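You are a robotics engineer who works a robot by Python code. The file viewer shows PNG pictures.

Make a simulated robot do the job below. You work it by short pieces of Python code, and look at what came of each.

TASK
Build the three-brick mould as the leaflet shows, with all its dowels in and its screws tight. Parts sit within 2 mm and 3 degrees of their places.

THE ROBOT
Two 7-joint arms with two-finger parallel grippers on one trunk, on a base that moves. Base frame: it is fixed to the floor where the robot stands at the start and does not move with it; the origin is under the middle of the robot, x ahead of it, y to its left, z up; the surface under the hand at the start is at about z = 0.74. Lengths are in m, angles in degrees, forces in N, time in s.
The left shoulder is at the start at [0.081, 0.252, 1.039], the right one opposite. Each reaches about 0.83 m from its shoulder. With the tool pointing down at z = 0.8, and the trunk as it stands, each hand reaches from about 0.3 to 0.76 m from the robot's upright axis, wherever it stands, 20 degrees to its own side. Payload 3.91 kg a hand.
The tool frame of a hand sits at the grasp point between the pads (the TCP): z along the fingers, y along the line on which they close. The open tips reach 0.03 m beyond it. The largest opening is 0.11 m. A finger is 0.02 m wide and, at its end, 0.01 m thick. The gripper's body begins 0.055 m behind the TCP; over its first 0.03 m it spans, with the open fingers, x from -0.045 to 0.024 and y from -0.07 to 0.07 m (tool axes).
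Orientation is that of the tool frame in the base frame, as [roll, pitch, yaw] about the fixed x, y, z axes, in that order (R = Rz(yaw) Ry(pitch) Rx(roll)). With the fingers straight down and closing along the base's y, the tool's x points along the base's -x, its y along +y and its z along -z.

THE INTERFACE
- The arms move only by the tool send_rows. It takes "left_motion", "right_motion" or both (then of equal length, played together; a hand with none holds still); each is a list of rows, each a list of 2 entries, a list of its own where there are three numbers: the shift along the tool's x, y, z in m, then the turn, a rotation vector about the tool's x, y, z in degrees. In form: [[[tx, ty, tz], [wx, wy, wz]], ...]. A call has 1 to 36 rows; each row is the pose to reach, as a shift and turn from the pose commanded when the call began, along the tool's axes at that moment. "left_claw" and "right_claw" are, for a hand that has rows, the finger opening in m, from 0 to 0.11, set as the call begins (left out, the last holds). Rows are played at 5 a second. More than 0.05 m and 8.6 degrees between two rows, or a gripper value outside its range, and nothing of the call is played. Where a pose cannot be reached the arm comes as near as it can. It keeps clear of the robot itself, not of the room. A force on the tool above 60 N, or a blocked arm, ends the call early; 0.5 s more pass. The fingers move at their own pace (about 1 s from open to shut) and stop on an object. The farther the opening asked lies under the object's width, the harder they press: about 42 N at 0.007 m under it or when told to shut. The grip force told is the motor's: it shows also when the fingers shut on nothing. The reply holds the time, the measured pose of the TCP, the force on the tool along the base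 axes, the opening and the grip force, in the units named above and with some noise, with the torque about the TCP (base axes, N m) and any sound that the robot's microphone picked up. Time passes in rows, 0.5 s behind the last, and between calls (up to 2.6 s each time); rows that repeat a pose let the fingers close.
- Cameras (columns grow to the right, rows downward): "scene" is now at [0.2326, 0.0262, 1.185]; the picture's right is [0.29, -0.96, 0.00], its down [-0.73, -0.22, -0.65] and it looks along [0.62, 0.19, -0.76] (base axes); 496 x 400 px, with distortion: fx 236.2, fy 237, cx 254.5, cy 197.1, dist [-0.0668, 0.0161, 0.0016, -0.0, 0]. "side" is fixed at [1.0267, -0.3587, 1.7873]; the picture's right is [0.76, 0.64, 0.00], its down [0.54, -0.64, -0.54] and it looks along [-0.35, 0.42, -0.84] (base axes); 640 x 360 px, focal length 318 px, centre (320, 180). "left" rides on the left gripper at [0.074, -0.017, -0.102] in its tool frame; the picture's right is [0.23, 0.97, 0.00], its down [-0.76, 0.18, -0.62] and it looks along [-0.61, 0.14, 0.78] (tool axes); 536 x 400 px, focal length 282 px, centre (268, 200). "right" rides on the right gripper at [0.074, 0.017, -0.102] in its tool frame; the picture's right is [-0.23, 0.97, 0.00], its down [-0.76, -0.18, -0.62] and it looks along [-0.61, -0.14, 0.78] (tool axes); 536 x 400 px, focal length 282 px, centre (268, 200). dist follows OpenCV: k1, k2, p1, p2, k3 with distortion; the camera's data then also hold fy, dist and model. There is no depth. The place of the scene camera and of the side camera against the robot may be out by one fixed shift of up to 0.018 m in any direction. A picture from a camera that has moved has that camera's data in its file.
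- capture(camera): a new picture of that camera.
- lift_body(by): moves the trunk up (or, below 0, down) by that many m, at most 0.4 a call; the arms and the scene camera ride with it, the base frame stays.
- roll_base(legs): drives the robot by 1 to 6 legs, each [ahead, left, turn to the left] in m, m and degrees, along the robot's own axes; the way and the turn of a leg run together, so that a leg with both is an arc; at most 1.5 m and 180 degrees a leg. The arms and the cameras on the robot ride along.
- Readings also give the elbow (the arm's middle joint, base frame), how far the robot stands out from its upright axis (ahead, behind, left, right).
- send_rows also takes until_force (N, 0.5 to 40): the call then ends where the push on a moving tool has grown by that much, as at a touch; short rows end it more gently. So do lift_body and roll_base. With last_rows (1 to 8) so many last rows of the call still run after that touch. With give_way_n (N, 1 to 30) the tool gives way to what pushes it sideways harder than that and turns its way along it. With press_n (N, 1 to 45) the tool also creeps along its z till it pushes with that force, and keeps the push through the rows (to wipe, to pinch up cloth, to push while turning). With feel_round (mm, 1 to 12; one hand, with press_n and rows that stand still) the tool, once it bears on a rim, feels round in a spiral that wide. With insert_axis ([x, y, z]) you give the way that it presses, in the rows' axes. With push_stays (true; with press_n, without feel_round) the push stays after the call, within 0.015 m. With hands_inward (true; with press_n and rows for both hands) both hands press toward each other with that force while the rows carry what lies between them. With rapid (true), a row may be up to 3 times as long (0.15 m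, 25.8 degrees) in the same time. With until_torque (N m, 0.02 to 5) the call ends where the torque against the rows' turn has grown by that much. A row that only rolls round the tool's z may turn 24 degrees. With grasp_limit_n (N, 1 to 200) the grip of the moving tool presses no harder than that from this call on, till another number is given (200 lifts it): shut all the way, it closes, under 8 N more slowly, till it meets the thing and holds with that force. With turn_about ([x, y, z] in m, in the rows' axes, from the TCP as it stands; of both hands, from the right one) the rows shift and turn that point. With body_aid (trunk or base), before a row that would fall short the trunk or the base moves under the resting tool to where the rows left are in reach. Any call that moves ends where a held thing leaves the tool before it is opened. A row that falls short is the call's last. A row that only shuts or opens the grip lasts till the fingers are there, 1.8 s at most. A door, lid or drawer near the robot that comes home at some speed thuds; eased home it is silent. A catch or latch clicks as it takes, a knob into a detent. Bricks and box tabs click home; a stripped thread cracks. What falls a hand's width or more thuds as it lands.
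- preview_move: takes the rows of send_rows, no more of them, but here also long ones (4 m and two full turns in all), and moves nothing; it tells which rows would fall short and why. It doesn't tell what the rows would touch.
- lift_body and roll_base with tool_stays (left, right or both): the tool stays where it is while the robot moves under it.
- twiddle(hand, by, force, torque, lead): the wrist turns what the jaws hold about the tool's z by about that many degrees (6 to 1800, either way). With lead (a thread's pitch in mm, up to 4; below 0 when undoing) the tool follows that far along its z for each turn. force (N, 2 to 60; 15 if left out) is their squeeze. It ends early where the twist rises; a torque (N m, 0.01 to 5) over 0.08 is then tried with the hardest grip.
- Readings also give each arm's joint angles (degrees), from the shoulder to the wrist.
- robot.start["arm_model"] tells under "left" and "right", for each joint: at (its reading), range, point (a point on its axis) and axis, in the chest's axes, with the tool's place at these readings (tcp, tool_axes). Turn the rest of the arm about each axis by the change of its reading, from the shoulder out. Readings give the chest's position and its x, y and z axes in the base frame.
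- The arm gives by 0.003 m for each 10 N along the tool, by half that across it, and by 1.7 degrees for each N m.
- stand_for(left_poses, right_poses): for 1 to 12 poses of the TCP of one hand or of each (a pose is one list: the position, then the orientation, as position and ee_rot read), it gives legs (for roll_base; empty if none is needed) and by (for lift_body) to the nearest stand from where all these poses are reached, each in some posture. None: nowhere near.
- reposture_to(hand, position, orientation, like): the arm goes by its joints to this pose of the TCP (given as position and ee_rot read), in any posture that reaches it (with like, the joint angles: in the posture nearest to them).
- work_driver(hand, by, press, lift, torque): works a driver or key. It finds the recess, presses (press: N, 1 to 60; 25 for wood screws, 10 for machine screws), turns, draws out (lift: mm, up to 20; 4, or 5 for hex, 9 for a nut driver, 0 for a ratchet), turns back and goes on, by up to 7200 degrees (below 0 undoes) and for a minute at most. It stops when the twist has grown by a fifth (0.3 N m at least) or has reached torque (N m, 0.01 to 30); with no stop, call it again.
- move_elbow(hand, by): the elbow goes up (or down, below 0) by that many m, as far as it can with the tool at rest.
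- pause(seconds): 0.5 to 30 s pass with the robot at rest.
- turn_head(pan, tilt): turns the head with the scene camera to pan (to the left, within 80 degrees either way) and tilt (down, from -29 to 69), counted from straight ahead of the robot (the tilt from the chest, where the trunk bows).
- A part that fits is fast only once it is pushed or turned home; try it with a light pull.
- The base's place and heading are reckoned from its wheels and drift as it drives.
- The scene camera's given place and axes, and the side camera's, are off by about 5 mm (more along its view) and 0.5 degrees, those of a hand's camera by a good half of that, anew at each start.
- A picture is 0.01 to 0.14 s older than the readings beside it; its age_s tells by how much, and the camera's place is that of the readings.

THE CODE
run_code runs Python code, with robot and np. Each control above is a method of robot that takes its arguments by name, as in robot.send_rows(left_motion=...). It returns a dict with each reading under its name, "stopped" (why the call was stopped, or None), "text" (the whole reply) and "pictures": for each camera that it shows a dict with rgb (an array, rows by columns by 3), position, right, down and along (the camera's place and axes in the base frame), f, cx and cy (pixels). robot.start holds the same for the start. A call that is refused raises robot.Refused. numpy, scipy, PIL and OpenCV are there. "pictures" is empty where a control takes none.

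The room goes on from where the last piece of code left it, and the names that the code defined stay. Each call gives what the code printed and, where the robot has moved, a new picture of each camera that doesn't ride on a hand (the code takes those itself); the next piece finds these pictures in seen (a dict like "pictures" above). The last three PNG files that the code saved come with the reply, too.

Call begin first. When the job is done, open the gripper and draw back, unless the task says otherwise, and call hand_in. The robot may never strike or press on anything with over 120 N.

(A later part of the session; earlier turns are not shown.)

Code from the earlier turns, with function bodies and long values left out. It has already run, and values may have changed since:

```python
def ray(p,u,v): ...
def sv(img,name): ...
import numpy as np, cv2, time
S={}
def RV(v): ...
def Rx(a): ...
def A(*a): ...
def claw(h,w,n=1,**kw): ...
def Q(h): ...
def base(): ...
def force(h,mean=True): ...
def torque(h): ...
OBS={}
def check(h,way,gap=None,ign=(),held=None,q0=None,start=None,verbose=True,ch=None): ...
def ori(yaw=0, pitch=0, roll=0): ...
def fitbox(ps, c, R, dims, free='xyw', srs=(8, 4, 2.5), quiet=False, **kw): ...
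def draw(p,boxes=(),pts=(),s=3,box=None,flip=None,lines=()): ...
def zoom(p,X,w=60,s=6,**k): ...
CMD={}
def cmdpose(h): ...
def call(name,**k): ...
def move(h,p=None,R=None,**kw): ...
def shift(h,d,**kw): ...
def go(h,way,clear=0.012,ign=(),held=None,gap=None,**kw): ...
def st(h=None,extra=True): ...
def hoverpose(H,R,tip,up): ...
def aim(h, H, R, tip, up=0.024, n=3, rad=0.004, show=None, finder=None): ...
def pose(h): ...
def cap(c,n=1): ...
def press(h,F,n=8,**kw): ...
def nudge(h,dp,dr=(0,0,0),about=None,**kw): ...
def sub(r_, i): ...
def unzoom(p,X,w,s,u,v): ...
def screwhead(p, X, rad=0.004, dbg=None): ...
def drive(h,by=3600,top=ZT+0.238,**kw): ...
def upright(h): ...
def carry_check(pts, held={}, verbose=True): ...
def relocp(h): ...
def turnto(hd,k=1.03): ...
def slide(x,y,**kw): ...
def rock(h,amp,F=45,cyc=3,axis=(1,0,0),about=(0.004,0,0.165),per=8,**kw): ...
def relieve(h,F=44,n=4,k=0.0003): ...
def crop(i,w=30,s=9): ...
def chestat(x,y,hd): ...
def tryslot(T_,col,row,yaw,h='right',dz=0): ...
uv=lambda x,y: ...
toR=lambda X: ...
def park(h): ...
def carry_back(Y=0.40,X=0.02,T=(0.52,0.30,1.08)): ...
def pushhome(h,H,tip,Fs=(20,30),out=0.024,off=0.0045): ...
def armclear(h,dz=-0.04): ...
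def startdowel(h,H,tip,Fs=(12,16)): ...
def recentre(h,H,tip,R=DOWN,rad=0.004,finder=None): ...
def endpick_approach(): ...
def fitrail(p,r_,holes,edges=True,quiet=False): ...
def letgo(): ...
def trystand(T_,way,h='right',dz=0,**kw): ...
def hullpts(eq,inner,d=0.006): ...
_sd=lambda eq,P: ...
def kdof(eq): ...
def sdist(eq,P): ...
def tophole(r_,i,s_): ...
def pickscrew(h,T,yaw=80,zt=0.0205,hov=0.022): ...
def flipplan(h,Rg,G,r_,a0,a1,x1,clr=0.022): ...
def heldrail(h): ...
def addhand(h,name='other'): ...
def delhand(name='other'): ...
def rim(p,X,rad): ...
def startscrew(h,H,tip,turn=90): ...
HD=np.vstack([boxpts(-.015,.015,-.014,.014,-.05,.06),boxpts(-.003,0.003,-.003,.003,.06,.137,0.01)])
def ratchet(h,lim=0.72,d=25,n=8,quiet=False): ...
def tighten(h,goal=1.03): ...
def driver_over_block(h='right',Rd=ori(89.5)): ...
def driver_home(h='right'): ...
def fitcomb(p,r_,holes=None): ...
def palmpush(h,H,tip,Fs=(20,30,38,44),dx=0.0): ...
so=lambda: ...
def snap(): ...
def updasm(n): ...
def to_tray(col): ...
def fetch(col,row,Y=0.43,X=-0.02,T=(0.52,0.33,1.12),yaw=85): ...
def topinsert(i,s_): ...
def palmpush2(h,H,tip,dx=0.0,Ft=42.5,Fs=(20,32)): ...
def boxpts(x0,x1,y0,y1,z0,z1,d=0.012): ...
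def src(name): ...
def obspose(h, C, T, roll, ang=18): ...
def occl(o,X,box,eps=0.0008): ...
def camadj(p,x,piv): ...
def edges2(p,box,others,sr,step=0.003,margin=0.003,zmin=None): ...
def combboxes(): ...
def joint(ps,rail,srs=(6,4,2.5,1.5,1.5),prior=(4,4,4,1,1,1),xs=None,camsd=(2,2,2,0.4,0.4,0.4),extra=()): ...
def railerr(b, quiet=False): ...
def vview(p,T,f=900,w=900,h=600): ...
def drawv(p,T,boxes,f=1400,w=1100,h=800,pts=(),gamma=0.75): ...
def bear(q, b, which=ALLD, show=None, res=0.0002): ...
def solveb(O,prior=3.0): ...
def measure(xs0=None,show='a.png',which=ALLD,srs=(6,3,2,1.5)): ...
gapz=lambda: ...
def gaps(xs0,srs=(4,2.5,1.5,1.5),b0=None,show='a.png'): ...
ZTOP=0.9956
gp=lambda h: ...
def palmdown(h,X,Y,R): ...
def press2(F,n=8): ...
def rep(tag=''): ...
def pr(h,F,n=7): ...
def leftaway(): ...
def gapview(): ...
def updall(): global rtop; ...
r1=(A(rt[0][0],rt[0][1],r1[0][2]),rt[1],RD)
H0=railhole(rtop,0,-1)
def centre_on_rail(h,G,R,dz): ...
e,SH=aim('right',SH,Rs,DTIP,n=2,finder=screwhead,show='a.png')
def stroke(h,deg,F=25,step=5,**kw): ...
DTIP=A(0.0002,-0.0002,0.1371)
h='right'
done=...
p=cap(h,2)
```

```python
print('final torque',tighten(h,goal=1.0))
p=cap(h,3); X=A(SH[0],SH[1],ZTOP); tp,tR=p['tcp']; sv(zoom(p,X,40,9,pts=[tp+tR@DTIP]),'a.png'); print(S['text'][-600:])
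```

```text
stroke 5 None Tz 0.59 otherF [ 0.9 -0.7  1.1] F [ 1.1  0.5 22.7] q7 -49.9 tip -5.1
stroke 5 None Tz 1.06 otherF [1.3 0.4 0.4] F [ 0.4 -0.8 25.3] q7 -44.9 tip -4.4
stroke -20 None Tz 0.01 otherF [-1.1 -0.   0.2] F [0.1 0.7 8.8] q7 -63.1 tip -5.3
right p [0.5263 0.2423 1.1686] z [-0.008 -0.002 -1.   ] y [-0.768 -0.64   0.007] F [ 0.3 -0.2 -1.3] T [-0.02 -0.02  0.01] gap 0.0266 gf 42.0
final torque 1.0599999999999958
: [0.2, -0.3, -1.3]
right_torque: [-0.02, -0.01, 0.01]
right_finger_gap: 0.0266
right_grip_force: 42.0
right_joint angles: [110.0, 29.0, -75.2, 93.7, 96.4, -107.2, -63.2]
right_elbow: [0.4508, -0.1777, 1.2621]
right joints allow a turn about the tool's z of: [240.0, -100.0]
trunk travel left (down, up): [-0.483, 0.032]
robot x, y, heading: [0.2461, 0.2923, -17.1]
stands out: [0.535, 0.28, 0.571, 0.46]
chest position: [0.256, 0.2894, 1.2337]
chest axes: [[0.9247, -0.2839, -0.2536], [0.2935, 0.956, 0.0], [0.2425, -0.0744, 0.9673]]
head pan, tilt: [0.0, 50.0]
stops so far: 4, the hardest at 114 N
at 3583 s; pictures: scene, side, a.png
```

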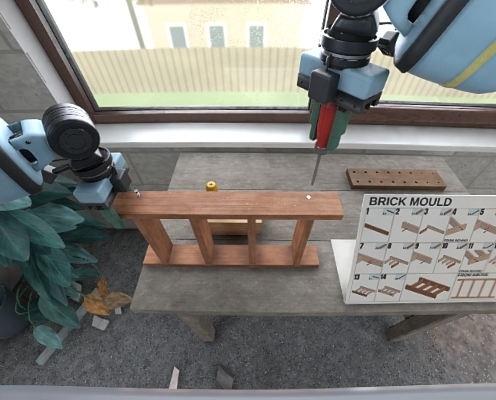

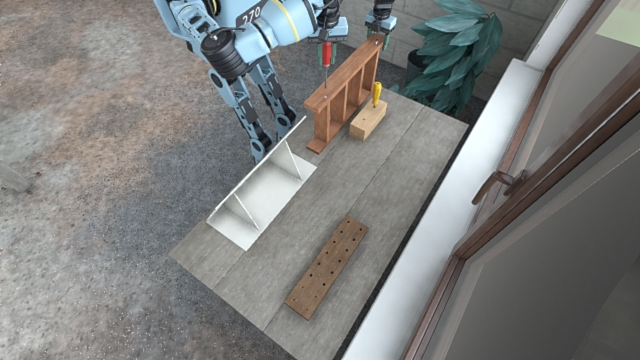

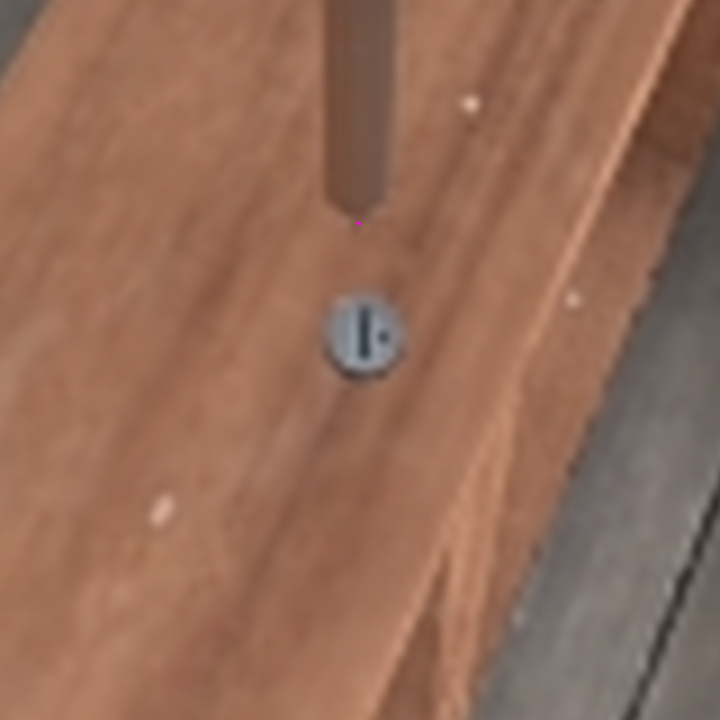

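```python
o,d=ray(p,*unzoom(p,X,40,9,358,197)); o=tR.T@(o-tp); d=tR.T@d; DTIP=o+d*(0.1342-o[2])/d[2]; print(DTIP)
OBS.pop('screw3',None); delhand()
GL2=rtop[0]+rtop[1]@A(0.232,0,0)
for T_ in[(0.0,0.43,20),(0.02,0.43,22),(0.0,0.44,26),(0.03,0.43,15)]:
    print(T_)
    trystand(T_,[(H0+A(0,-0.1,0.19),ori(70)),(H0+A(0,0,0.19),ori(70)),(H0+A(0,0,0.13),ori(70))],ign=('r2top','piece','screw0'))
    for tilt in(40,55):
        R_=Rx(-tilt)@ori(-90); trystand(T_,[(GL2+A(-0.05,0.08,0.12),ori(-90)),(GL2-R_[:,2]*0.08,R_),(GL2,R_)],h='left',gap=0.085,ign=('r2top',))
```

```text
[-0.0012 -0.0005  0.1342]
(0.0, 0.43, 20)
  check right ikfail 0 q [110.   4. -83.  59.  91. -99.   6.] [('p1/fing', 0.107), ('p2/fing', 0.149), ('drivers/fing', 0.156), ('leaflet/arm', 0.176)]
  check left ikfail 0 q [ 84.  16. -67.  59. 103. -82. -74.] [('piece/fing', 0.011), ('screw0/fing', 0.022), ('screw0/body', 0.043), ('piece/body', 0.057)]
  check left ikfail 0 q [ 80.  16. -61.  52. 112. -83. -83.] [('piece/fing', 0.011), ('screw0/fing', 0.022), ('screw0/body', 0.061), ('piece/body', 0.064)]
(0.02, 0.43, 22)
  check right ikfail 0 q [ 110.    8.  -83.   68.   92. -100.   12.] [('p1/fing', 0.107), ('p2/fing', 0.149), ('drivers/fing', 0.156), ('leaflet/arm', 0.172)]
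  check left ikfail 0 q [ 84.  17. -67.  63. 103. -81. -72.] [('piece/fing', 0.011), ('screw0/fing', 0.022), ('screw0/body', 0.043), ('piece/body', 0.057)]
  check left ikfail 0 q [ 79.  16. -62.  57. 112. -82. -81.] [('piece/fing', 0.011), ('screw0/fing', 0.022), ('screw0/body', 0.061), ('piece/body', 0.064)]
(0.0, 0.44, 26)
  check right ikfail 0 q [ 110.   16.  -82.   72.   92. -100.   12.] [('p1/fing', 0.107), ('p2/fing', 0.15), ('drivers/fing', 0.156), ('leaflet/arm', 0.169)]
  check left ikfail 0 q [ 86.   4. -67.  46. 101. -84. -80.] [('piece/fing', 0.011), ('screw0/fing', 0.022), ('screw0/body', 0.043), ('piece/body', 0.057)]
  check left ikfail 0 q [ 83.   3. -61.  38. 110. -86. -89.] [('piece/fing', 0.011), ('screw0/fing', 0.022), ('screw0/body', 0.061), ('piece/body', 0.064)]
(0.03, 0.43, 15)
  check right ikfail 0 q [111.  -2. -83.  59.  92. -99.   7.] [('p1/fing', 0.107), ('p2/fing', 0.149), ('drivers/fing', 0.156), ('p3/fing', 0.156)]
  check left ikfail 0 q [ 81.  31. -68.  78. 104. -77. -66.] [('piece/fing', 0.011), ('screw0/fing', 0.022), ('screw0/body', 0.043), ('piece/body', 0.057)]
  check left ikfail 0 q [ 75.  31. -62.  73. 115. -76. -76.] [('piece/fing', 0.011), ('screw0/fing', 0.022), ('screw0/body', 0.061), ('piece/body', 0.064)]
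at 3583 s; pictures: none, as the robot has not moved
```

```python
claw('left',0.085,2); CMD['left']=None; pc,Rc=cmdpose('left'); move('left',A(pc[0],pc[1],1.10),Rc,step=0.012)
go('left',[(A(0.47,0.72,1.13),ori(-80))])
pc,Rc=cmdpose('right'); go('right',[(A(pc[0],pc[1],1.20),Rc),(A(0.56,0.27,1.20),ori(50))],held=HD)
assert carry_check([(0.02,0.43,0),(0.02,0.43,22)],held={'right':HD})>0.03
slide(0.02,0.43); turnto(22); print(base())
go('right',[(A(0.58,0.47,1.20),ori(40))],held=HD); p=relocp('right'); print(base()); rt=fitbox([p],*rtop,'xyw',srs=(6,3,2))
RL2=Rx(-45)@ori(-90); addhand('right')
go('left',[(GL2+A(-0.03,0.09,0.12),ori(-90)),(GL2-RL2[:,2]*0.07,RL2)],hold=2); st('left')
p=cap('left',3); rl=fitbox([p],*rt,'xy',srs=(6,3,2)); sv(draw(p,boxes=[rl],s=2),'a.png'); print((rl[0]-rt[0])*1000)
```

```text
carry [(('right', 'r2top'), 0.066), (('right', 'p1'), 0.073), (('right', 'p2'), 0.073), (('right', 'p3'), 0.073)]
[ 0.0209  0.4316 21.3237]
  coarse z 25.5 ang 0.00 [-0. -4. -0.]
  loc right n 150 inl 138 med 0.07 d [-0.07  0.94  0.17 -0.08  0.01 -0.18]
  drift [-0.2 -1.3 -0.2]
[ 0.0207  0.4303 21.1404]
  box c [0.5139 0.4259 0.9866] rv [ 0.    0.   90.63] dims [0.501 0.062 0.018] n 75 med 0.46 sd [0.2  0.33 0.07]
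left p [0.5133 0.7084 1.0353] z [ 0.    -0.706 -0.708] y [ 1.    -0.005  0.005] F [-0.2  0.  -0. ] T [-0.    0.01  0.04] gap 0.0849 gf 0.0
    q [85.7, 21.8, -62.2, 60.6, 108.3, -87.8, -76.5] elbow [0.205 0.878 1.142]
  box c [0.5109 0.4292 0.9866] rv [ 0.    0.   90.63] dims [0.501 0.062 0.018] n 155 med 0.93 sd [0.16 0.26]
[-3.049   3.3039  0.    ]
at 3601 s; pictures: scene, side, a.png
```

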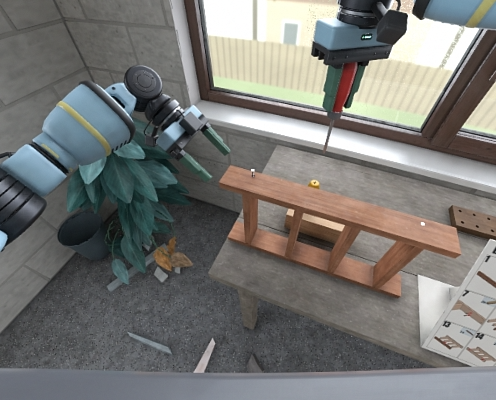

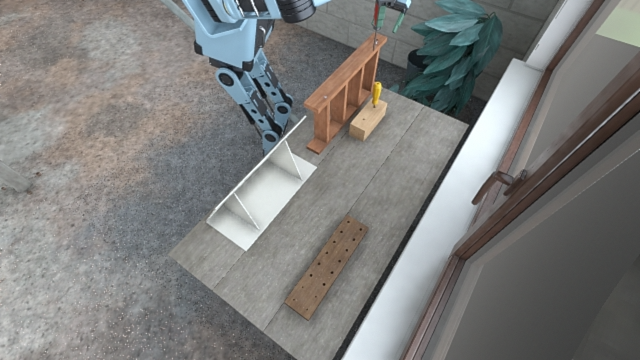

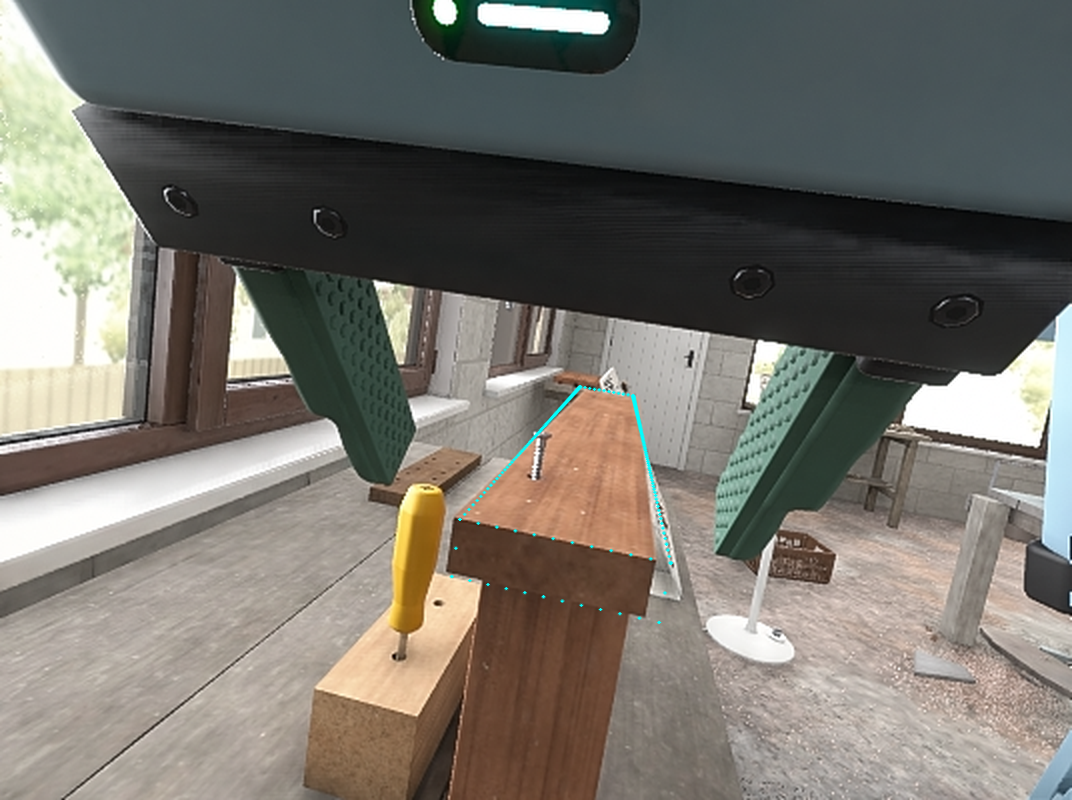

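```python
b,qs,xs=joint([p],rtop,srs=(6,4,2,1.5),prior=(0.01,0.01,0.01,0.001,0.001,0.001),camsd=(4,4,3,0.5,0.5,0.5))
sv(draw(qs[0],boxes=[b]+[sub(r1,0)],s=2),'a.png')
tp=p['tcp'][0]; tpt=qs[0]['position']+RV(xs[3:6])@(tp-p['position']); print('true-reading',((tpt-tp)*1000).round(1),'true tcp',tpt,'aim',GL2-RL2[:,2]*0.07)
```

```text
joint: n [(0, 0, 399), (0, 2, 59)] med 0.04 
   dy [ 0.   -0.   -0.   -0.    0.   -0.    0.07  2.37  1.79 -0.05 -0.03  0.2 ] 
   sd [0.01 0.01 0.01 0.   0.   0.  ]
true-reading [0.5 2.4 1.9] true tcp [0.5129 0.7115 1.0362] aim [0.5123 0.7077 1.0361]
at 3601 s; pictures: a.png
```

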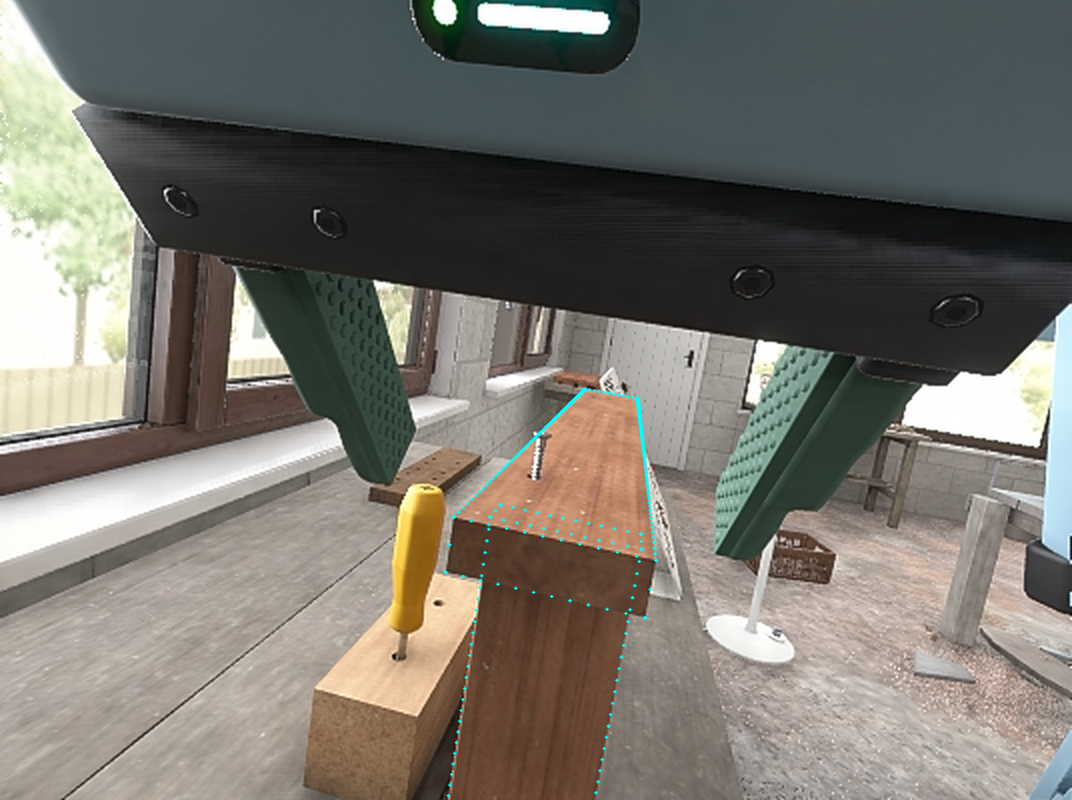

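```python
r=move('left',GL2+A(-0.0006,-0.002,-0.001),RL2,step=0.005,until_force=3,hold=1); st('left',False); assert not r['stopped']
claw('left',0.0,3); st('left',False)
nudge('left',A(0,0,-0.001),hold=3); st('left',False)
delhand(); addhand('left')
SH=H0+A(0,0,0.0185); Rs=ori(80); Ph=hoverpose(SH,Rs,DTIP,0.035)
go('right',[(A(Ph[0],Ph[1]-0.03,1.20),Rs),(Ph+A(0,0,0.008),Rs),(Ph,Rs)],held=HD,clear=0.008,hold=1); st('right')
print(check('right',[(Ph-A(0,0,0.055),ori(y)) for y in(80,130,170,130,80,20,-40,-80)],ign=('screw0',)))
e,SH=aim('right',SH,Rs,DTIP,n=2,finder=screwhead,show='a.png'); print(e)
nudge('right',A(e[0],e[1],0),hold=1); e,SH=aim('right',SH,Rs,DTIP,n=2,finder=screwhead,show='a.png')
pc,Rc=cmdpose('right'); move('right',A(pc[0]+e[0]*0.8,pc[1]+e[1]*0.8,SH[2]+DTIP[2]+0.006),Rc,step=0.006,hold=2); st('right',False)
q=cap('left',4); sc=cap('scene',5); sv(np.hstack([drawv(sc,SH,[],f=4000,w=600,h=600),drawv(q,SH,[],f=1800,w=600,h=600)]),'b.png')
```

```text
left p [0.5117 0.6564 0.9851] z [-0.005 -0.708 -0.706] y [ 1.    -0.003 -0.004] F [ 1.   0.3 -0.2] T [0.02 0.01 0.04] gap 0.0849 gf 0.1
left p [0.5118 0.6563 0.9849] z [-0.005 -0.708 -0.706] y [ 1.    -0.003 -0.004] F [ 0.1 -0.   0.3] T [-0.02 -0.02  0.  ] gap 0.0619 gf 42.0
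left p [0.5118 0.6563 0.9849] z [-0.005 -0.708 -0.706] y [ 1.    -0.003 -0.004] F [-0.1  0.2  2.8] T [0.04 0.01 0.01] gap 0.0619 gf 42.2
right p [0.5272 0.6104 1.1825] z [ 0.007 -0.001 -1.   ] y [-0.985  0.173 -0.007] F [ 0.6  0.1 -1. ] T [ 0.01  0.03 -0.01] gap 0.0266 gf 42.3
    q [120.2, 5.3, -90.4, 62.2, 103.1, -98.3, -1.1] elbow [0.44  0.321 1.322]
  check right ikfail 0 q [ 121.    6. -102.   67.  109.  -87.  159.] [('otherbody/fing', 0.05), ('otherbody/body', 0.069), ('otherbody/cam', 0.077), ('otherfing/fing', 0.085)]
(np.float64(0.05037454658918972), 0, array([ 121.2092,    6.3955, -102.3073,   66.618 ,  109.4336,  -87.4784,  159.1186]))
  hole [0.528  0.6081 1.0141] d 8.6 q 0.87 hole-tip [ -0.9  -2.  -34.5] tilt [ 0.06  0.33 -0.16]
  hole [0.528  0.6081 1.0141] d 8.5 q 0.86 hole-tip [ -0.7  -1.9 -31.6] tilt [ 0.11  0.31 -0.04]
[-0.0008 -0.002 ]
  hole [0.5287 0.6078 1.0141] d 8.4 q 0.86 hole-tip [ -0.1  -0.4 -31.7] tilt [ 0.09  0.25 -0.04]
  hole [0.5286 0.6086 1.0141] d 8.5 q 0.86 hole-tip [  0.3  -0.4 -30.4] tilt [ 0.06  0.34 -0.05]
right p [0.5264 0.6092 1.1524] z [ 0.005 -0.003 -1.   ] y [-0.985  0.171 -0.005] F [-0.4  0.4 -1. ] T [-0.03  0.01  0.02] gap 0.0266 gf 42.4
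at 3612 s; pictures: scene, side, a.png, b.png
```

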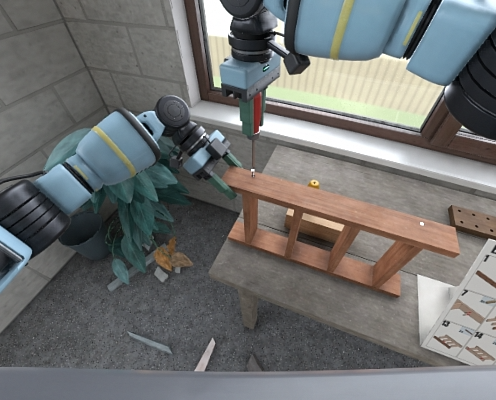

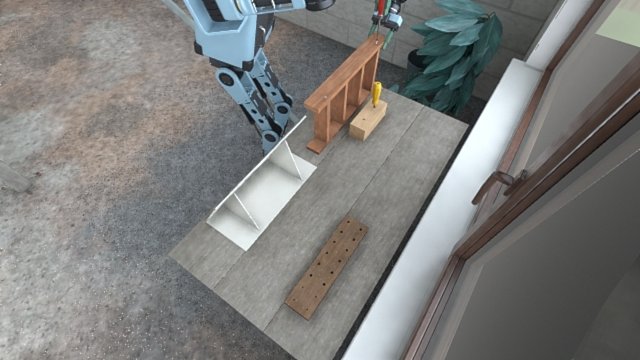

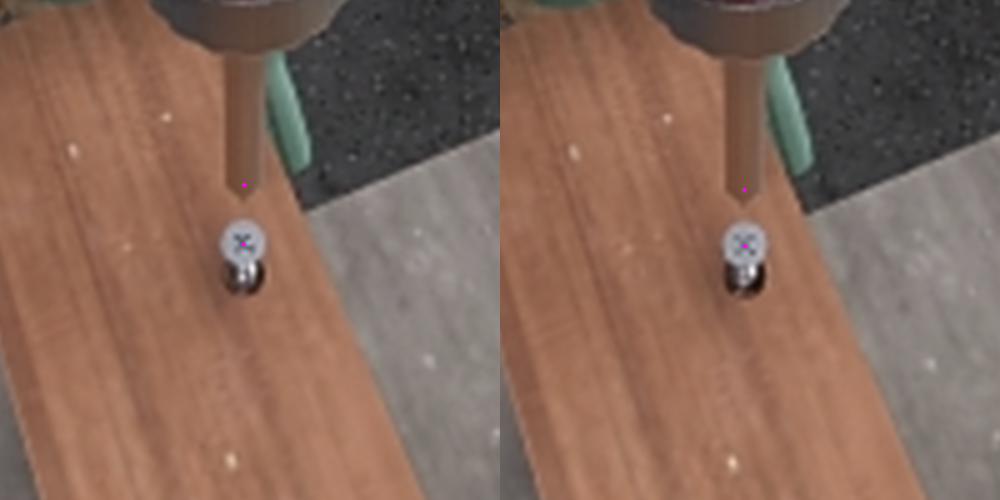

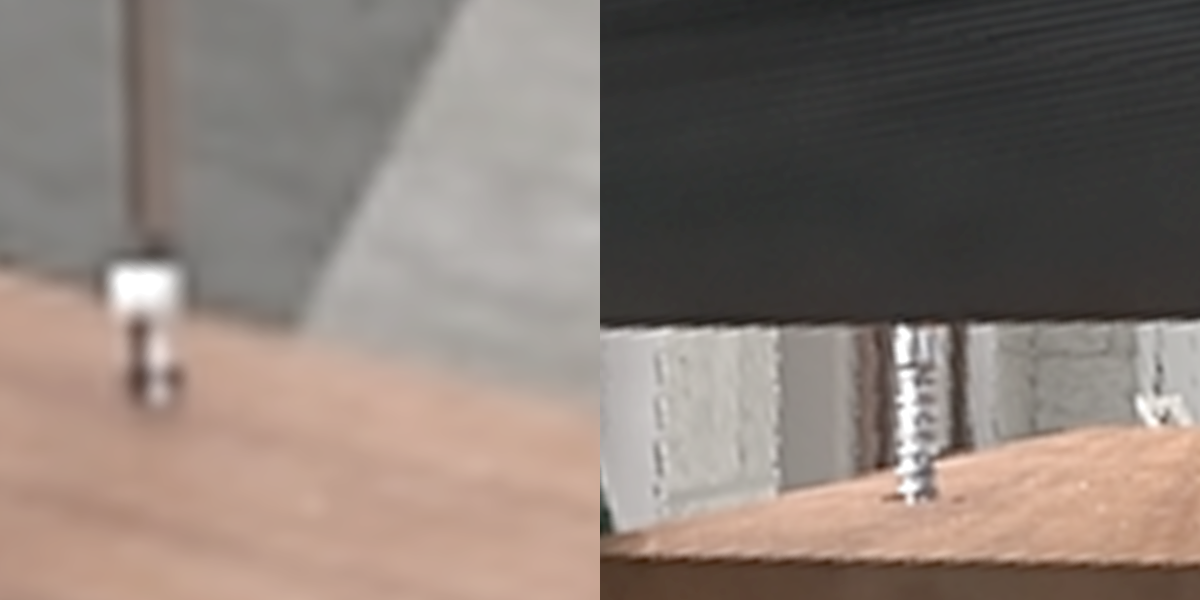

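```python
nudge('right',A(-0.0002,0.0005,0.001),hold=1)
r=drive('right',by=1100,torque=0.58,top=ZTOP)
```

```text
>> turned: 931.0
stopped: None wall 172 sim 54
left p [0.5116 0.6563 0.9849] z [-0.006 -0.707 -0.707] y [ 1.    -0.004 -0.005] F [-0.7  1.1  0.6] T [-0.01  0.07 -0.05] gap 0.0619 gf 42.2
    q [80.3, 17.9, -63.7, 62.3, 104.6, -81.8, -74.9] elbow [0.21  0.855 1.112]
right p [0.5256 0.6079 1.1418] z [ 0.005  0.007 -1.   ] y [0.718 0.696 0.009] F [-0.1 -0.3  3.7] T [ 0.13  0.07 -0.02] gap 0.0266 gf 41.6
    q [97.0, 1.6, -56.4, 66.5, 67.8, -116.3, 124.3] elbow [0.444 0.339 1.204]
tip above rail 12.0
at 3667 s; pictures: scene, side, a.png
```

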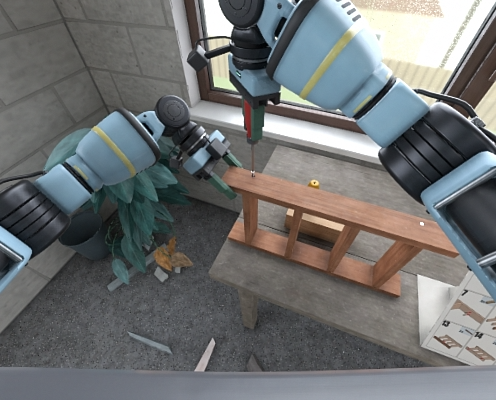

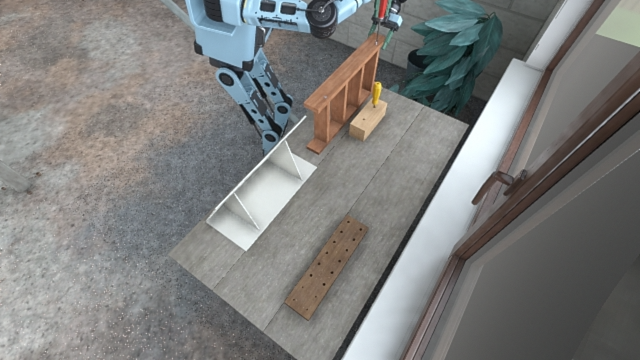

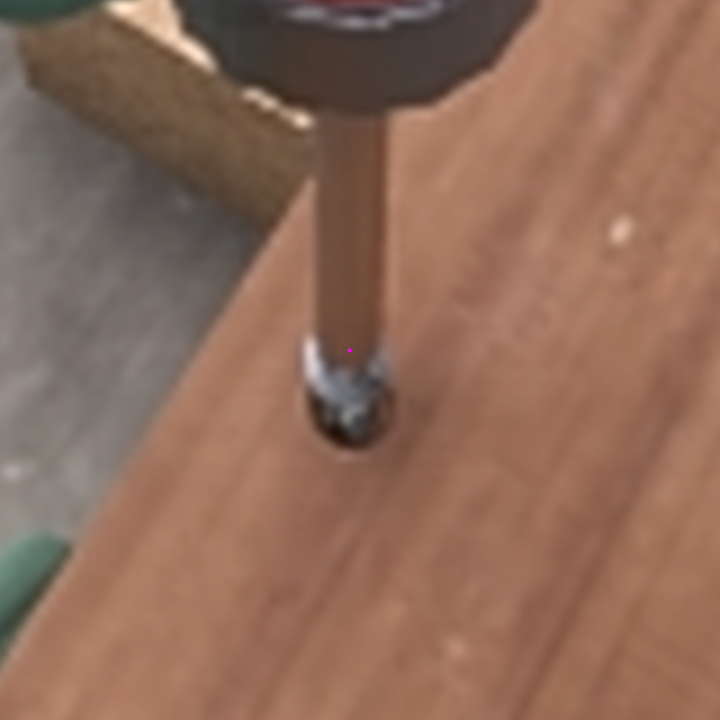

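```python
upright('right'); r=drive('right',by=1100,torque=0.58,top=ZTOP)
```

```text
>> turned: 1098.0
stopped: None wall 191 sim 51
left p [0.5114 0.6563 0.9849] z [-0.006 -0.707 -0.707] y [ 1.    -0.004 -0.005] F [-0.5 -0.6  0.3] T [-0.02  0.08 -0.06] gap 0.0619 gf 41.5
    q [80.2, 18.0, -63.7, 62.3, 104.6, -81.8, -74.9] elbow [0.209 0.858 1.108]
right p [0.525  0.6085 1.1363] z [ 0.005  0.004 -1.   ] y [-0.231 -0.973 -0.005] F [-0.4  1.6  5.1] T [ 0.11 -0.07  0.  ] gap 0.0266 gf 42.2
    q [100.2, 3.7, -63.7, 66.7, 74.8, -111.6, -86.5] elbow [0.447 0.33  1.22 ]
tip above rail 6.5
at 3718 s; pictures: scene, side, a.png
```

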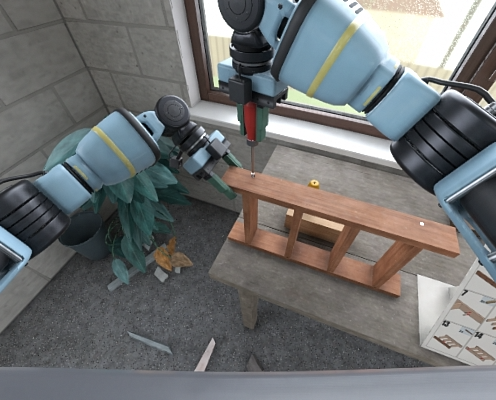

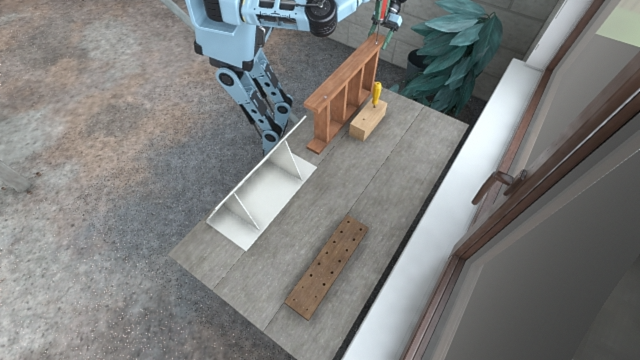

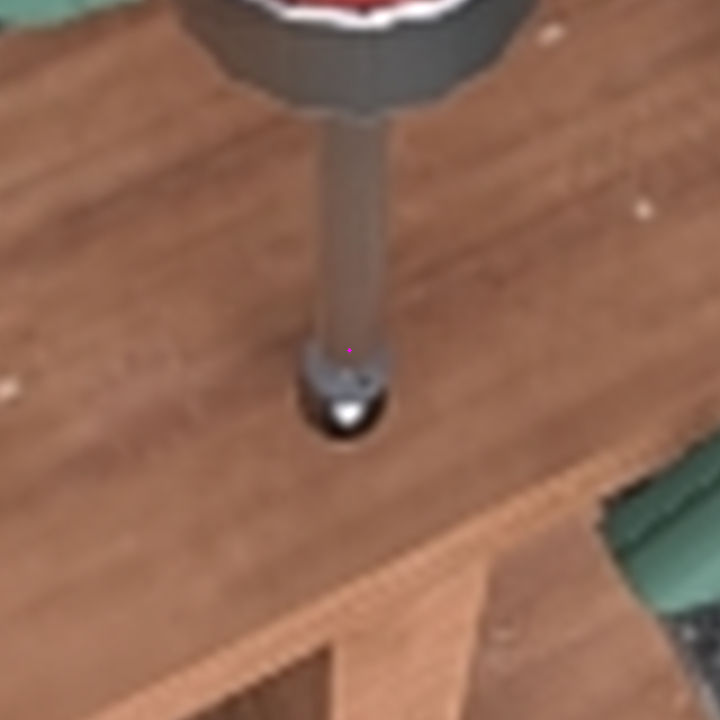

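```python
DTIP=A(0.0,-0.0003,0.1342)
upright('right'); r=drive('right',by=1100,torque=0.58,top=ZTOP)
```

```text
>> turned: 1097.0
stopped: None wall 173 sim 51
left p [0.5114 0.6563 0.9849] z [-0.006 -0.707 -0.707] y [ 1.    -0.004 -0.005] F [-0.2  0.3  0.8] T [-0.01  0.03  0.04] gap 0.0619 gf 41.7
    q [80.2, 17.9, -63.7, 62.2, 104.6, -81.8, -75.0] elbow [0.213 0.857 1.11 ]
right p [0.5272 0.609  1.1313] z [-0.001 -0.004 -1.   ] y [ 0.102 -0.995  0.003] F [-0.1  0.5  6. ] T [ 0.    0.12 -0.01] gap 0.0266 gf 41.5
    q [101.0, 3.8, -66.0, 65.7, 76.5, -110.3, -105.9] elbow [0.45  0.33  1.223]
tip above rail 1.5
at 3769 s; pictures: scene, side, a.png
```

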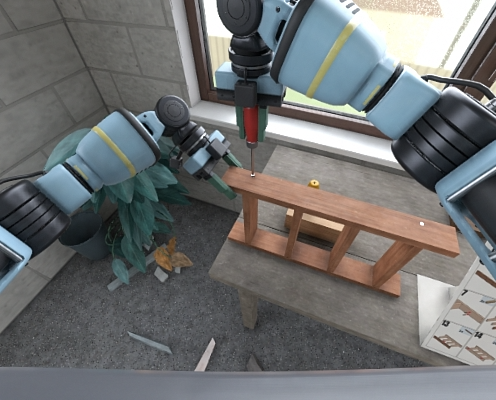

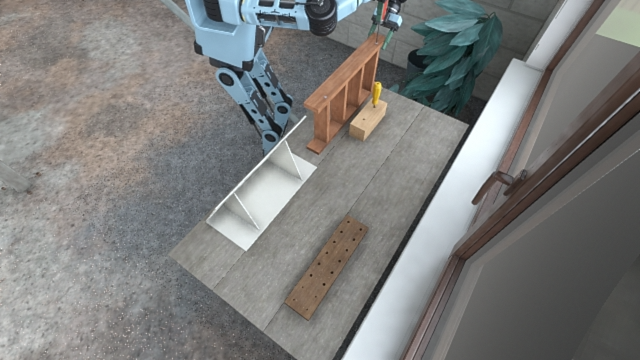

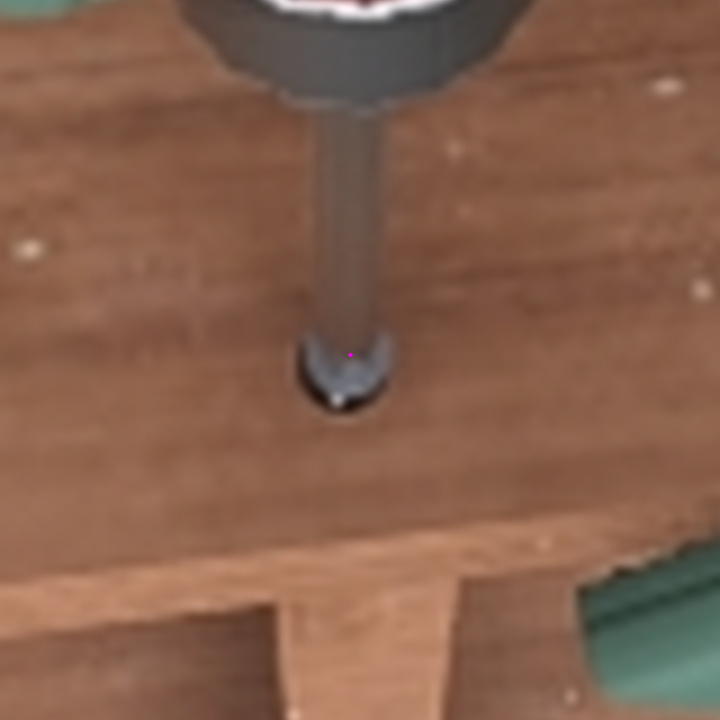

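```python
h='right'; upright(h); press(h,20,6); st(h,False)
for k in range(6):
    done=ratchet(h,lim=0.66,d=20,n=10)
    if done: break
p=cap(h,2); sv(zoom(p,p['tcp'][0]+p['tcp'][1]@DTIP,40,9),'a.png'); print(done)
```

```text
right p [0.5267 0.6104 1.1326] z [ 0.007  0.001 -1.   ] y [ 0.105 -0.994  0.   ] F [-0.6 -0.5 17.7] T [-0.07 -0.   -0.03] gap 0.0266 gf 42.1
stroke 20 None Tz 0.39 otherF [2.5 1.2 2.3] F [-0.4 -1.7 23. ] q7 -87.2 tip 2.7
stroke 20 None Tz 0.4 otherF [2.3 1.1 1.2] F [ 0.4 -1.6 24.3] q7 -67.2 tip 2.4
stroke 20 None Tz 0.39 otherF [3.3 0.8 0.8] F [ 0.2 -1.5 23.7] q7 -47.9 tip 2.3
stroke 20 None Tz 0.4 otherF [2.  0.6 1.5] F [-0.3 -0.9 23.2] q7 -28.0 tip 2.2
stroke 20 None Tz 0.43 otherF [3.3 1.4 0.2] F [-0.7 -1.3 22.8] q7 -8.9 tip 1.9
stroke 20 None Tz 0.4 otherF [3.3 0.6 0. ] F [ 0.4 -0.8 25.2] q7 10.6 tip 1.8
stroke 20 None Tz 0.34 otherF [ 3.3 -0.3  1. ] F [ 0.1 -1.6 24.5] q7 30.6 tip 1.7
stroke 20 None Tz 0.42 otherF [ 2.2 -0.2  0.7] F [-0.5 -2.  24.1] q7 50.3 tip 1.6
stroke 20 None Tz 0.44 otherF [2.3 1.3 1. ] F [-0.3 -0.5 23.2] q7 70.4 tip 0.7
stroke 20 None Tz 0.43 otherF [3.1 1.1 1.2] F [-0.3 -0.7 22.9] q7 90.6 tip 1.0
stroke -110 None Tz 0.01 otherF [1.7 1.  0.1] F [-0.9 -1.  17.7] q7 -16.5 tip 1.9
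stroke -55.599999999999994 None Tz 0.0 otherF [2.1 0.6 1.4] F [-0.9 -1.5 19.6] q7 -71.6 tip 1.9
stroke 20 None Tz 0.42 otherF [2.5 1.2 1.2] F [-0.4 -1.4 23.2] q7 -53.0 tip 1.9
stroke 20 None Tz 0.45 otherF [2.  1.3 0. ] F [ 0.5 -1.3 23.4] q7 -33.3 tip 1.8
stroke 20 None Tz 0.43 otherF [1.5 1.4 0.4] F [-0.2 -1.2 23.1] q7 -13.5 tip 1.2
stroke 20 None Tz 0.44 otherF [3.  1.2 0.3] F [-0.2 -1.5 23.2] q7 5.8 tip 0.2
stroke 20 None Tz 0.44 otherF [2.3 1.4 0.1] F [ 0.9 -2.9 23.5] q7 25.6 tip 1.1
stroke 20 None Tz 0.4 otherF [2.8 0.8 0.6] F [-0.6 -0.7 23.8] q7 44.6 tip 0.6
stroke 20 None Tz 0.42 otherF [ 2.2  1.3 -0.1] F [-0.  -1.6 22.7] q7 65.0 tip 0.9
stroke 20 None Tz 0.13 otherF [3.  1.5 1.2] F [-0.9 -0.5 23.9] q7 84.9 tip 0.9
stroke 20 None Tz 0.08 otherF [2.7 1.3 0.8] F [-0.4 -0.4 24.5] q7 104.7 tip 1.0
stroke 20 None Tz 0.43 otherF [3.  1.8 1. ] F [ 0.1 -0.6 23.4] q7 124.5 tip 0.9
stroke -110 None Tz -0.01 otherF [ 1.2  1.6 -0.6] F [-1.  -1.5 20. ] q7 18.0 tip 0.9
stroke -89.5 None Tz -0.02 otherF [1.3 1.2 0.3] F [-0.  -0.6 19.4] q7 -71.0 tip 0.4
stroke 20 None Tz 0.47 otherF [2.9 0.6 0.7] F [-0.2 -1.2 24.7] q7 -52.2 tip 0.3
stroke 20 None Tz 0.45 otherF [3.8 1.2 0.5] F [-0.6 -1.  23.9] q7 -32.6 tip -0.4
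stroke 20 None Tz 0.46 otherF [2.2 1.4 1. ] F [ 0.6 -1.5 23. ] q7 -13.2 tip -0.0
stroke 20 None Tz 0.32 otherF [3.1 0.7 0.8] F [-0.5 -1.2 23.8] q7 6.8 tip -0.3
stroke 20 None Tz 0.45 otherF [2.2 1.9 0.6] F [ 0.5 -1.8 24.1] q7 25.8 tip -0.5
stroke 20 None Tz 0.46 otherF [ 1.2  0.9 -0.1] F [ 0.4 -0.6 24.9] q7 45.8 tip -0.3
stroke 20 None Tz 0.42 otherF [3.  0.8 0.3] F [-1.  -1.3 22.8] q7 65.3 tip -0.5
stroke 20 None Tz 0.44 otherF [ 3.3  0.9 -0.1] F [ 0.1 -2.  23.5] q7 85.1 tip -0.6
stroke 20 None Tz 0.5 otherF [ 2.5  1.6 -0.6] F [ 0.6 -0.9 23.7] q7 105.3 tip -0.7
stroke 20 None Tz 0.14 otherF [2.6 1.9 0.1] F [-0.9 -1.2 25.3] q7 125.2 tip -0.9
stroke -110 None Tz 0.0 otherF [1.1 1.2 1. ] F [-0.2 -0.6 17.8] q7 18.7 tip -0.9
stroke -90.19999999999999 None Tz -0.02 otherF [1.  0.4 0. ] F [-0.3 -0.4 20.2] q7 -70.9 tip -0.9
stroke 20 None Tz 0.47 otherF [2.1 2.3 0.6] F [ 0.  -1.8 24.5] q7 -52.1 tip -0.4
stroke 20 None Tz 0.11 otherF [2.5 0.7 0.9] F [-1.  -1.6 23.9] q7 -32.9 tip -1.8
stroke 20 None Tz 0.49 otherF [2.1 1.4 1.5] F [-0.4 -1.2 23.1] q7 -12.9 tip -0.9
stroke 20 None Tz 0.47 otherF [ 2.   1.5 -0.1] F [ 0.2 -1.5 24.8] q7 6.3 tip -1.0
stroke 20 None Tz 0.51 otherF [ 1.6  1.6 -0.1] F [-0.3 -0.9 23.6] q7 25.6 tip -1.1
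stroke 20 None Tz 0.46 otherF [ 1.4  1.  -0.1] F [ 0.1 -1.4 23.4] q7 45.2 tip -0.8
stroke 20 None Tz 0.53 otherF [ 2.6  1.1 -0.5] F [ 0.3 -1.7 23.9] q7 64.8 tip -1.8
stroke 20 None Tz 0.48 otherF [2.7 1.2 0.9] F [-0.1 -1.8 26. ] q7 85.2 tip -0.8
stroke 20 None Tz 0.5 otherF [2.6 1.3 0.8] F [-0.3 -0.7 24.3] q7 105.2 tip -0.9
stroke 20 None Tz 0.47 otherF [2.5 0.9 0.6] F [-1.2 -1.3 23.7] q7 125.2 tip -1.0
stroke -110 None Tz -0.02 otherF [ 0.7  0.7 -0.7] F [-0.5 -1.3 19.3] q7 17.7 tip -2.1
stroke -90.19999999999999 None Tz -0.04 otherF [0.8 0.7 0.2] F [-0.6 -0.8 17.3] q7 -71.3 tip -0.5
stroke 20 None Tz 0.47 otherF [1.7 1.6 1.4] F [-0.  -0.5 24. ] q7 -52.5 tip -0.6
stroke 20 None Tz 0.47 otherF [2.2 0.4 1.8] F [-0.3 -0.5 23.4] q7 -32.6 tip -0.7
stroke 20 None Tz 0.17 otherF [ 2.6  1.5 -0.4] F [-0.1 -0.3 23.3] q7 -13.4 tip -0.8
stroke 20 None Tz 0.69 otherF [0.9 2.6 0.4] F [ 0.6 -1.2 24.1] q7 5.9 tip -0.9
True
at 3846 s; pictures: scene, side, a.png
```

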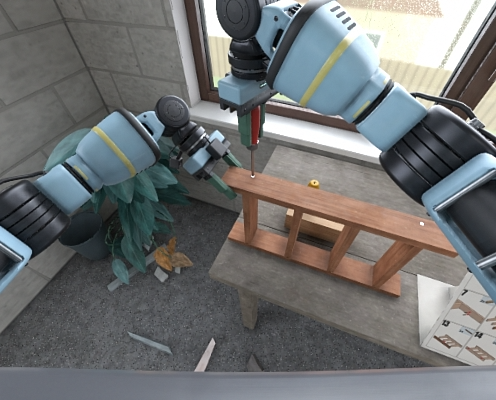

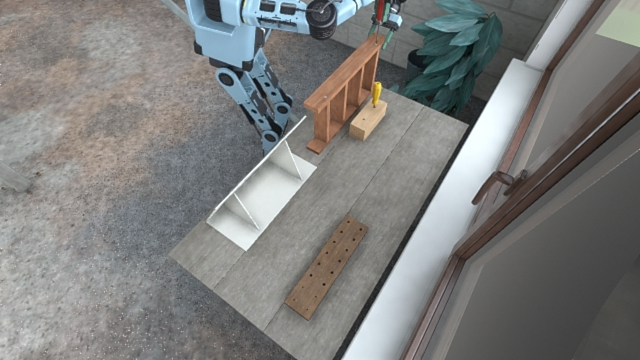

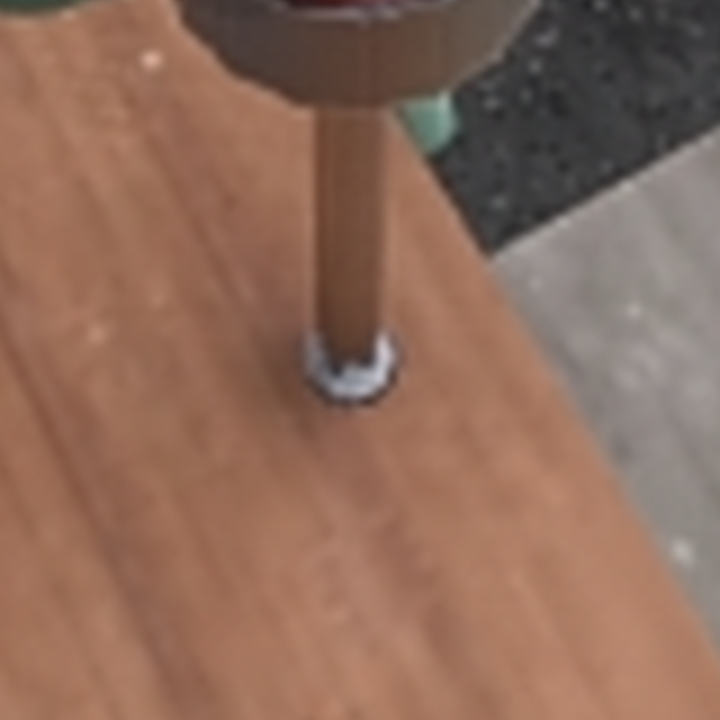

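```python
for k in range(4):
    stroke(h,5)
    if abs(torque(h)[2])>=1.0: break
```

```text
stroke 5 None Tz 1.07 otherF [2.7 1.8 0.1] F [ 0.4 -2.5 26.2] q7 10.3 tip -2.3
at 3846 s; pictures: scene, side
```

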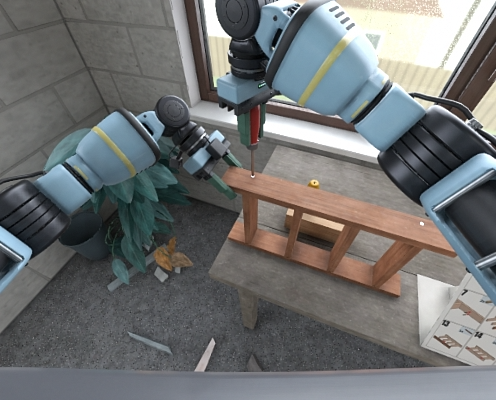

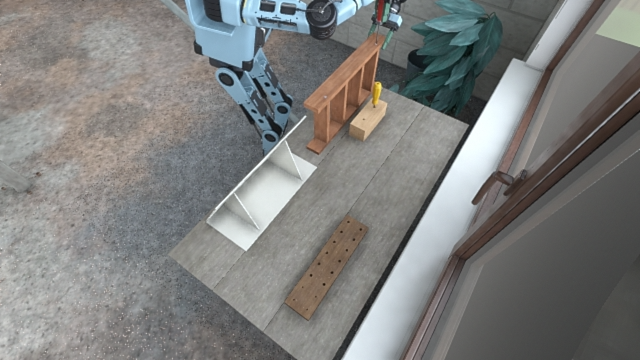

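```python
for k in range(3): press(h,25,3); print(torque(h).round(2))
CMD[h]=None
stroke(h,-20,F=10,step=5); press(h,3,5); CMD[h]=None
shift(h,[0,0,0.006],step=0.002,hold=1); shift(h,[0,0,0.035],step=0.01,hold=1); st(h,False)
p=cap(h,3); X=A(SH[0],SH[1],ZTOP); tp,tR=p['tcp']; sv(zoom(p,X,40,9,pts=[tp+tR@DTIP]),'a.png')
q=cap('left',4); sv(drawv(q,A(0.515,0.61,0.9856),[],f=1800,w=1000,h=600),'b.png')
```

```text
[-0.15  0.06  0.25]
[-0.2  -0.07  0.74]
[-0.22 -0.05  0.74]
stroke -20 None Tz 0.0 otherF [-1.2  0.7  0.3] F [-0.7 -0.4  7.8] q7 -7.3 tip -2.3
right p [0.5266 0.6092 1.1664] z [-0.    -0.002 -1.   ] y [-0.998  0.066 -0.   ] F [ 0.1 -1.2 -0.8] T [ 0.    0.   -0.02] gap 0.0266 gf 41.7
at 3853 s; pictures: scene, side, a.png, b.png
```

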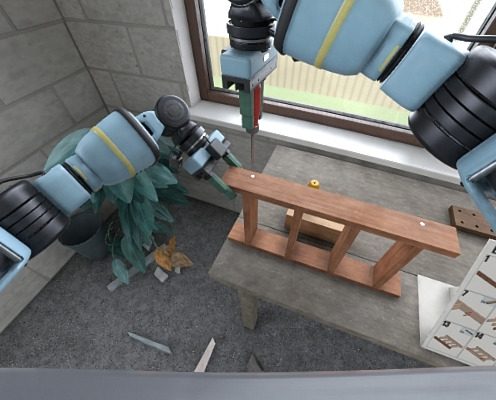

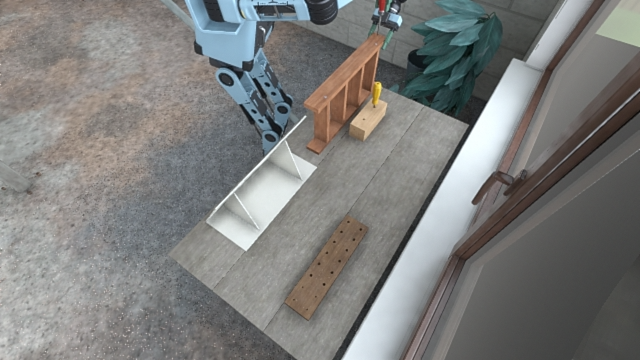

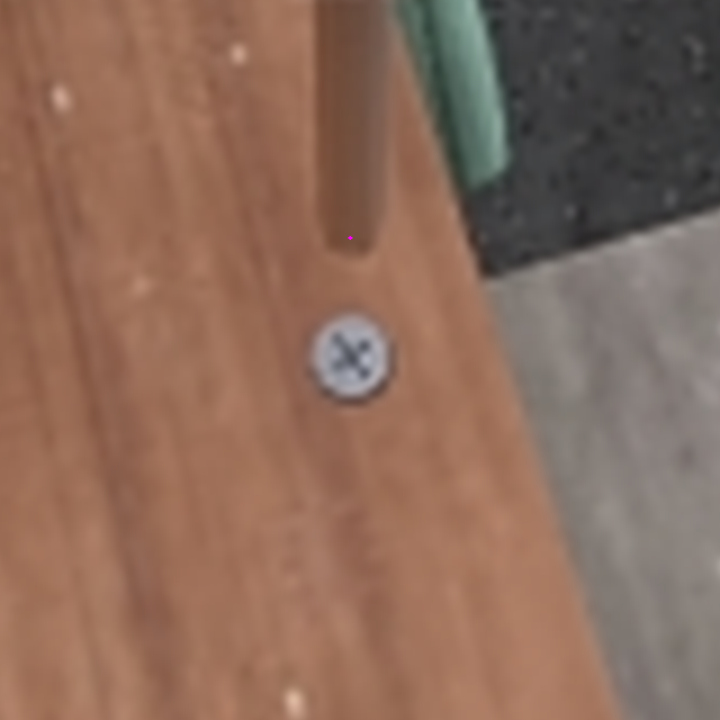

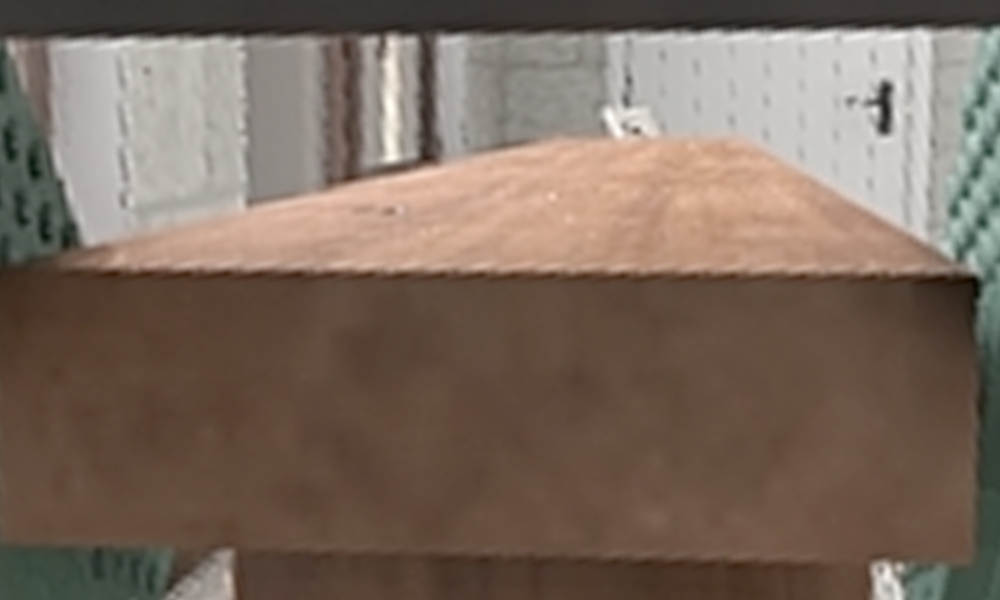

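```python
pc,Rc=cmdpose(h); move(h,A(pc[0],pc[1],ZTOP+DTIP[2]+0.005),Rc,step=0.008,hold=1)
r=move(h,A(pc[0],pc[1],ZTOP+DTIP[2]-0.006),Rc,step=0.001,until_force=4)
press(h,20,8); print('tip',round((pose(h)[0][2]-DTIP[2]-ZTOP)*1000,1),force(h).round(1)); CMD[h]=None
def feel(h,n,d=2.0,goal=1.0,need=2):
    hit=0; out=[]
    for k in range(n):
        rows=[[[0,0,0],[0,0,d]]]*2
        r=call('send_rows',**{h+'_motion':rows},press_n=25,turn_about=DTIP.tolist()); CMD[h]=None
        t=torque(h)[2]; out.append((float(Q(h)[6]),round(float(t),2)))
        if r['stopped']: print(r['stopped']); break
        hit+=t>=goal
        if hit>=need or t>1.2: break
    print(out,'tip',round((pose(h)[0][2]-DTIP[2]-ZTOP)*1000,1))
feel(h,8)
```

```text
stopped: stopped in row 9 (right hand): the force on the tool changed by as much as was asked
tip -2.0 [-0.3 -0.7 16.9]
[(-3.3, -0.02), (-1.3, -0.01), (0.7, 0.04), (2.5, 0.02), (3.3, 0.24), (5.9, 0.73), (7.6, 0.9), (9.6, 1.16)] tip -2.4
at 3865 s; pictures: scene, side
```

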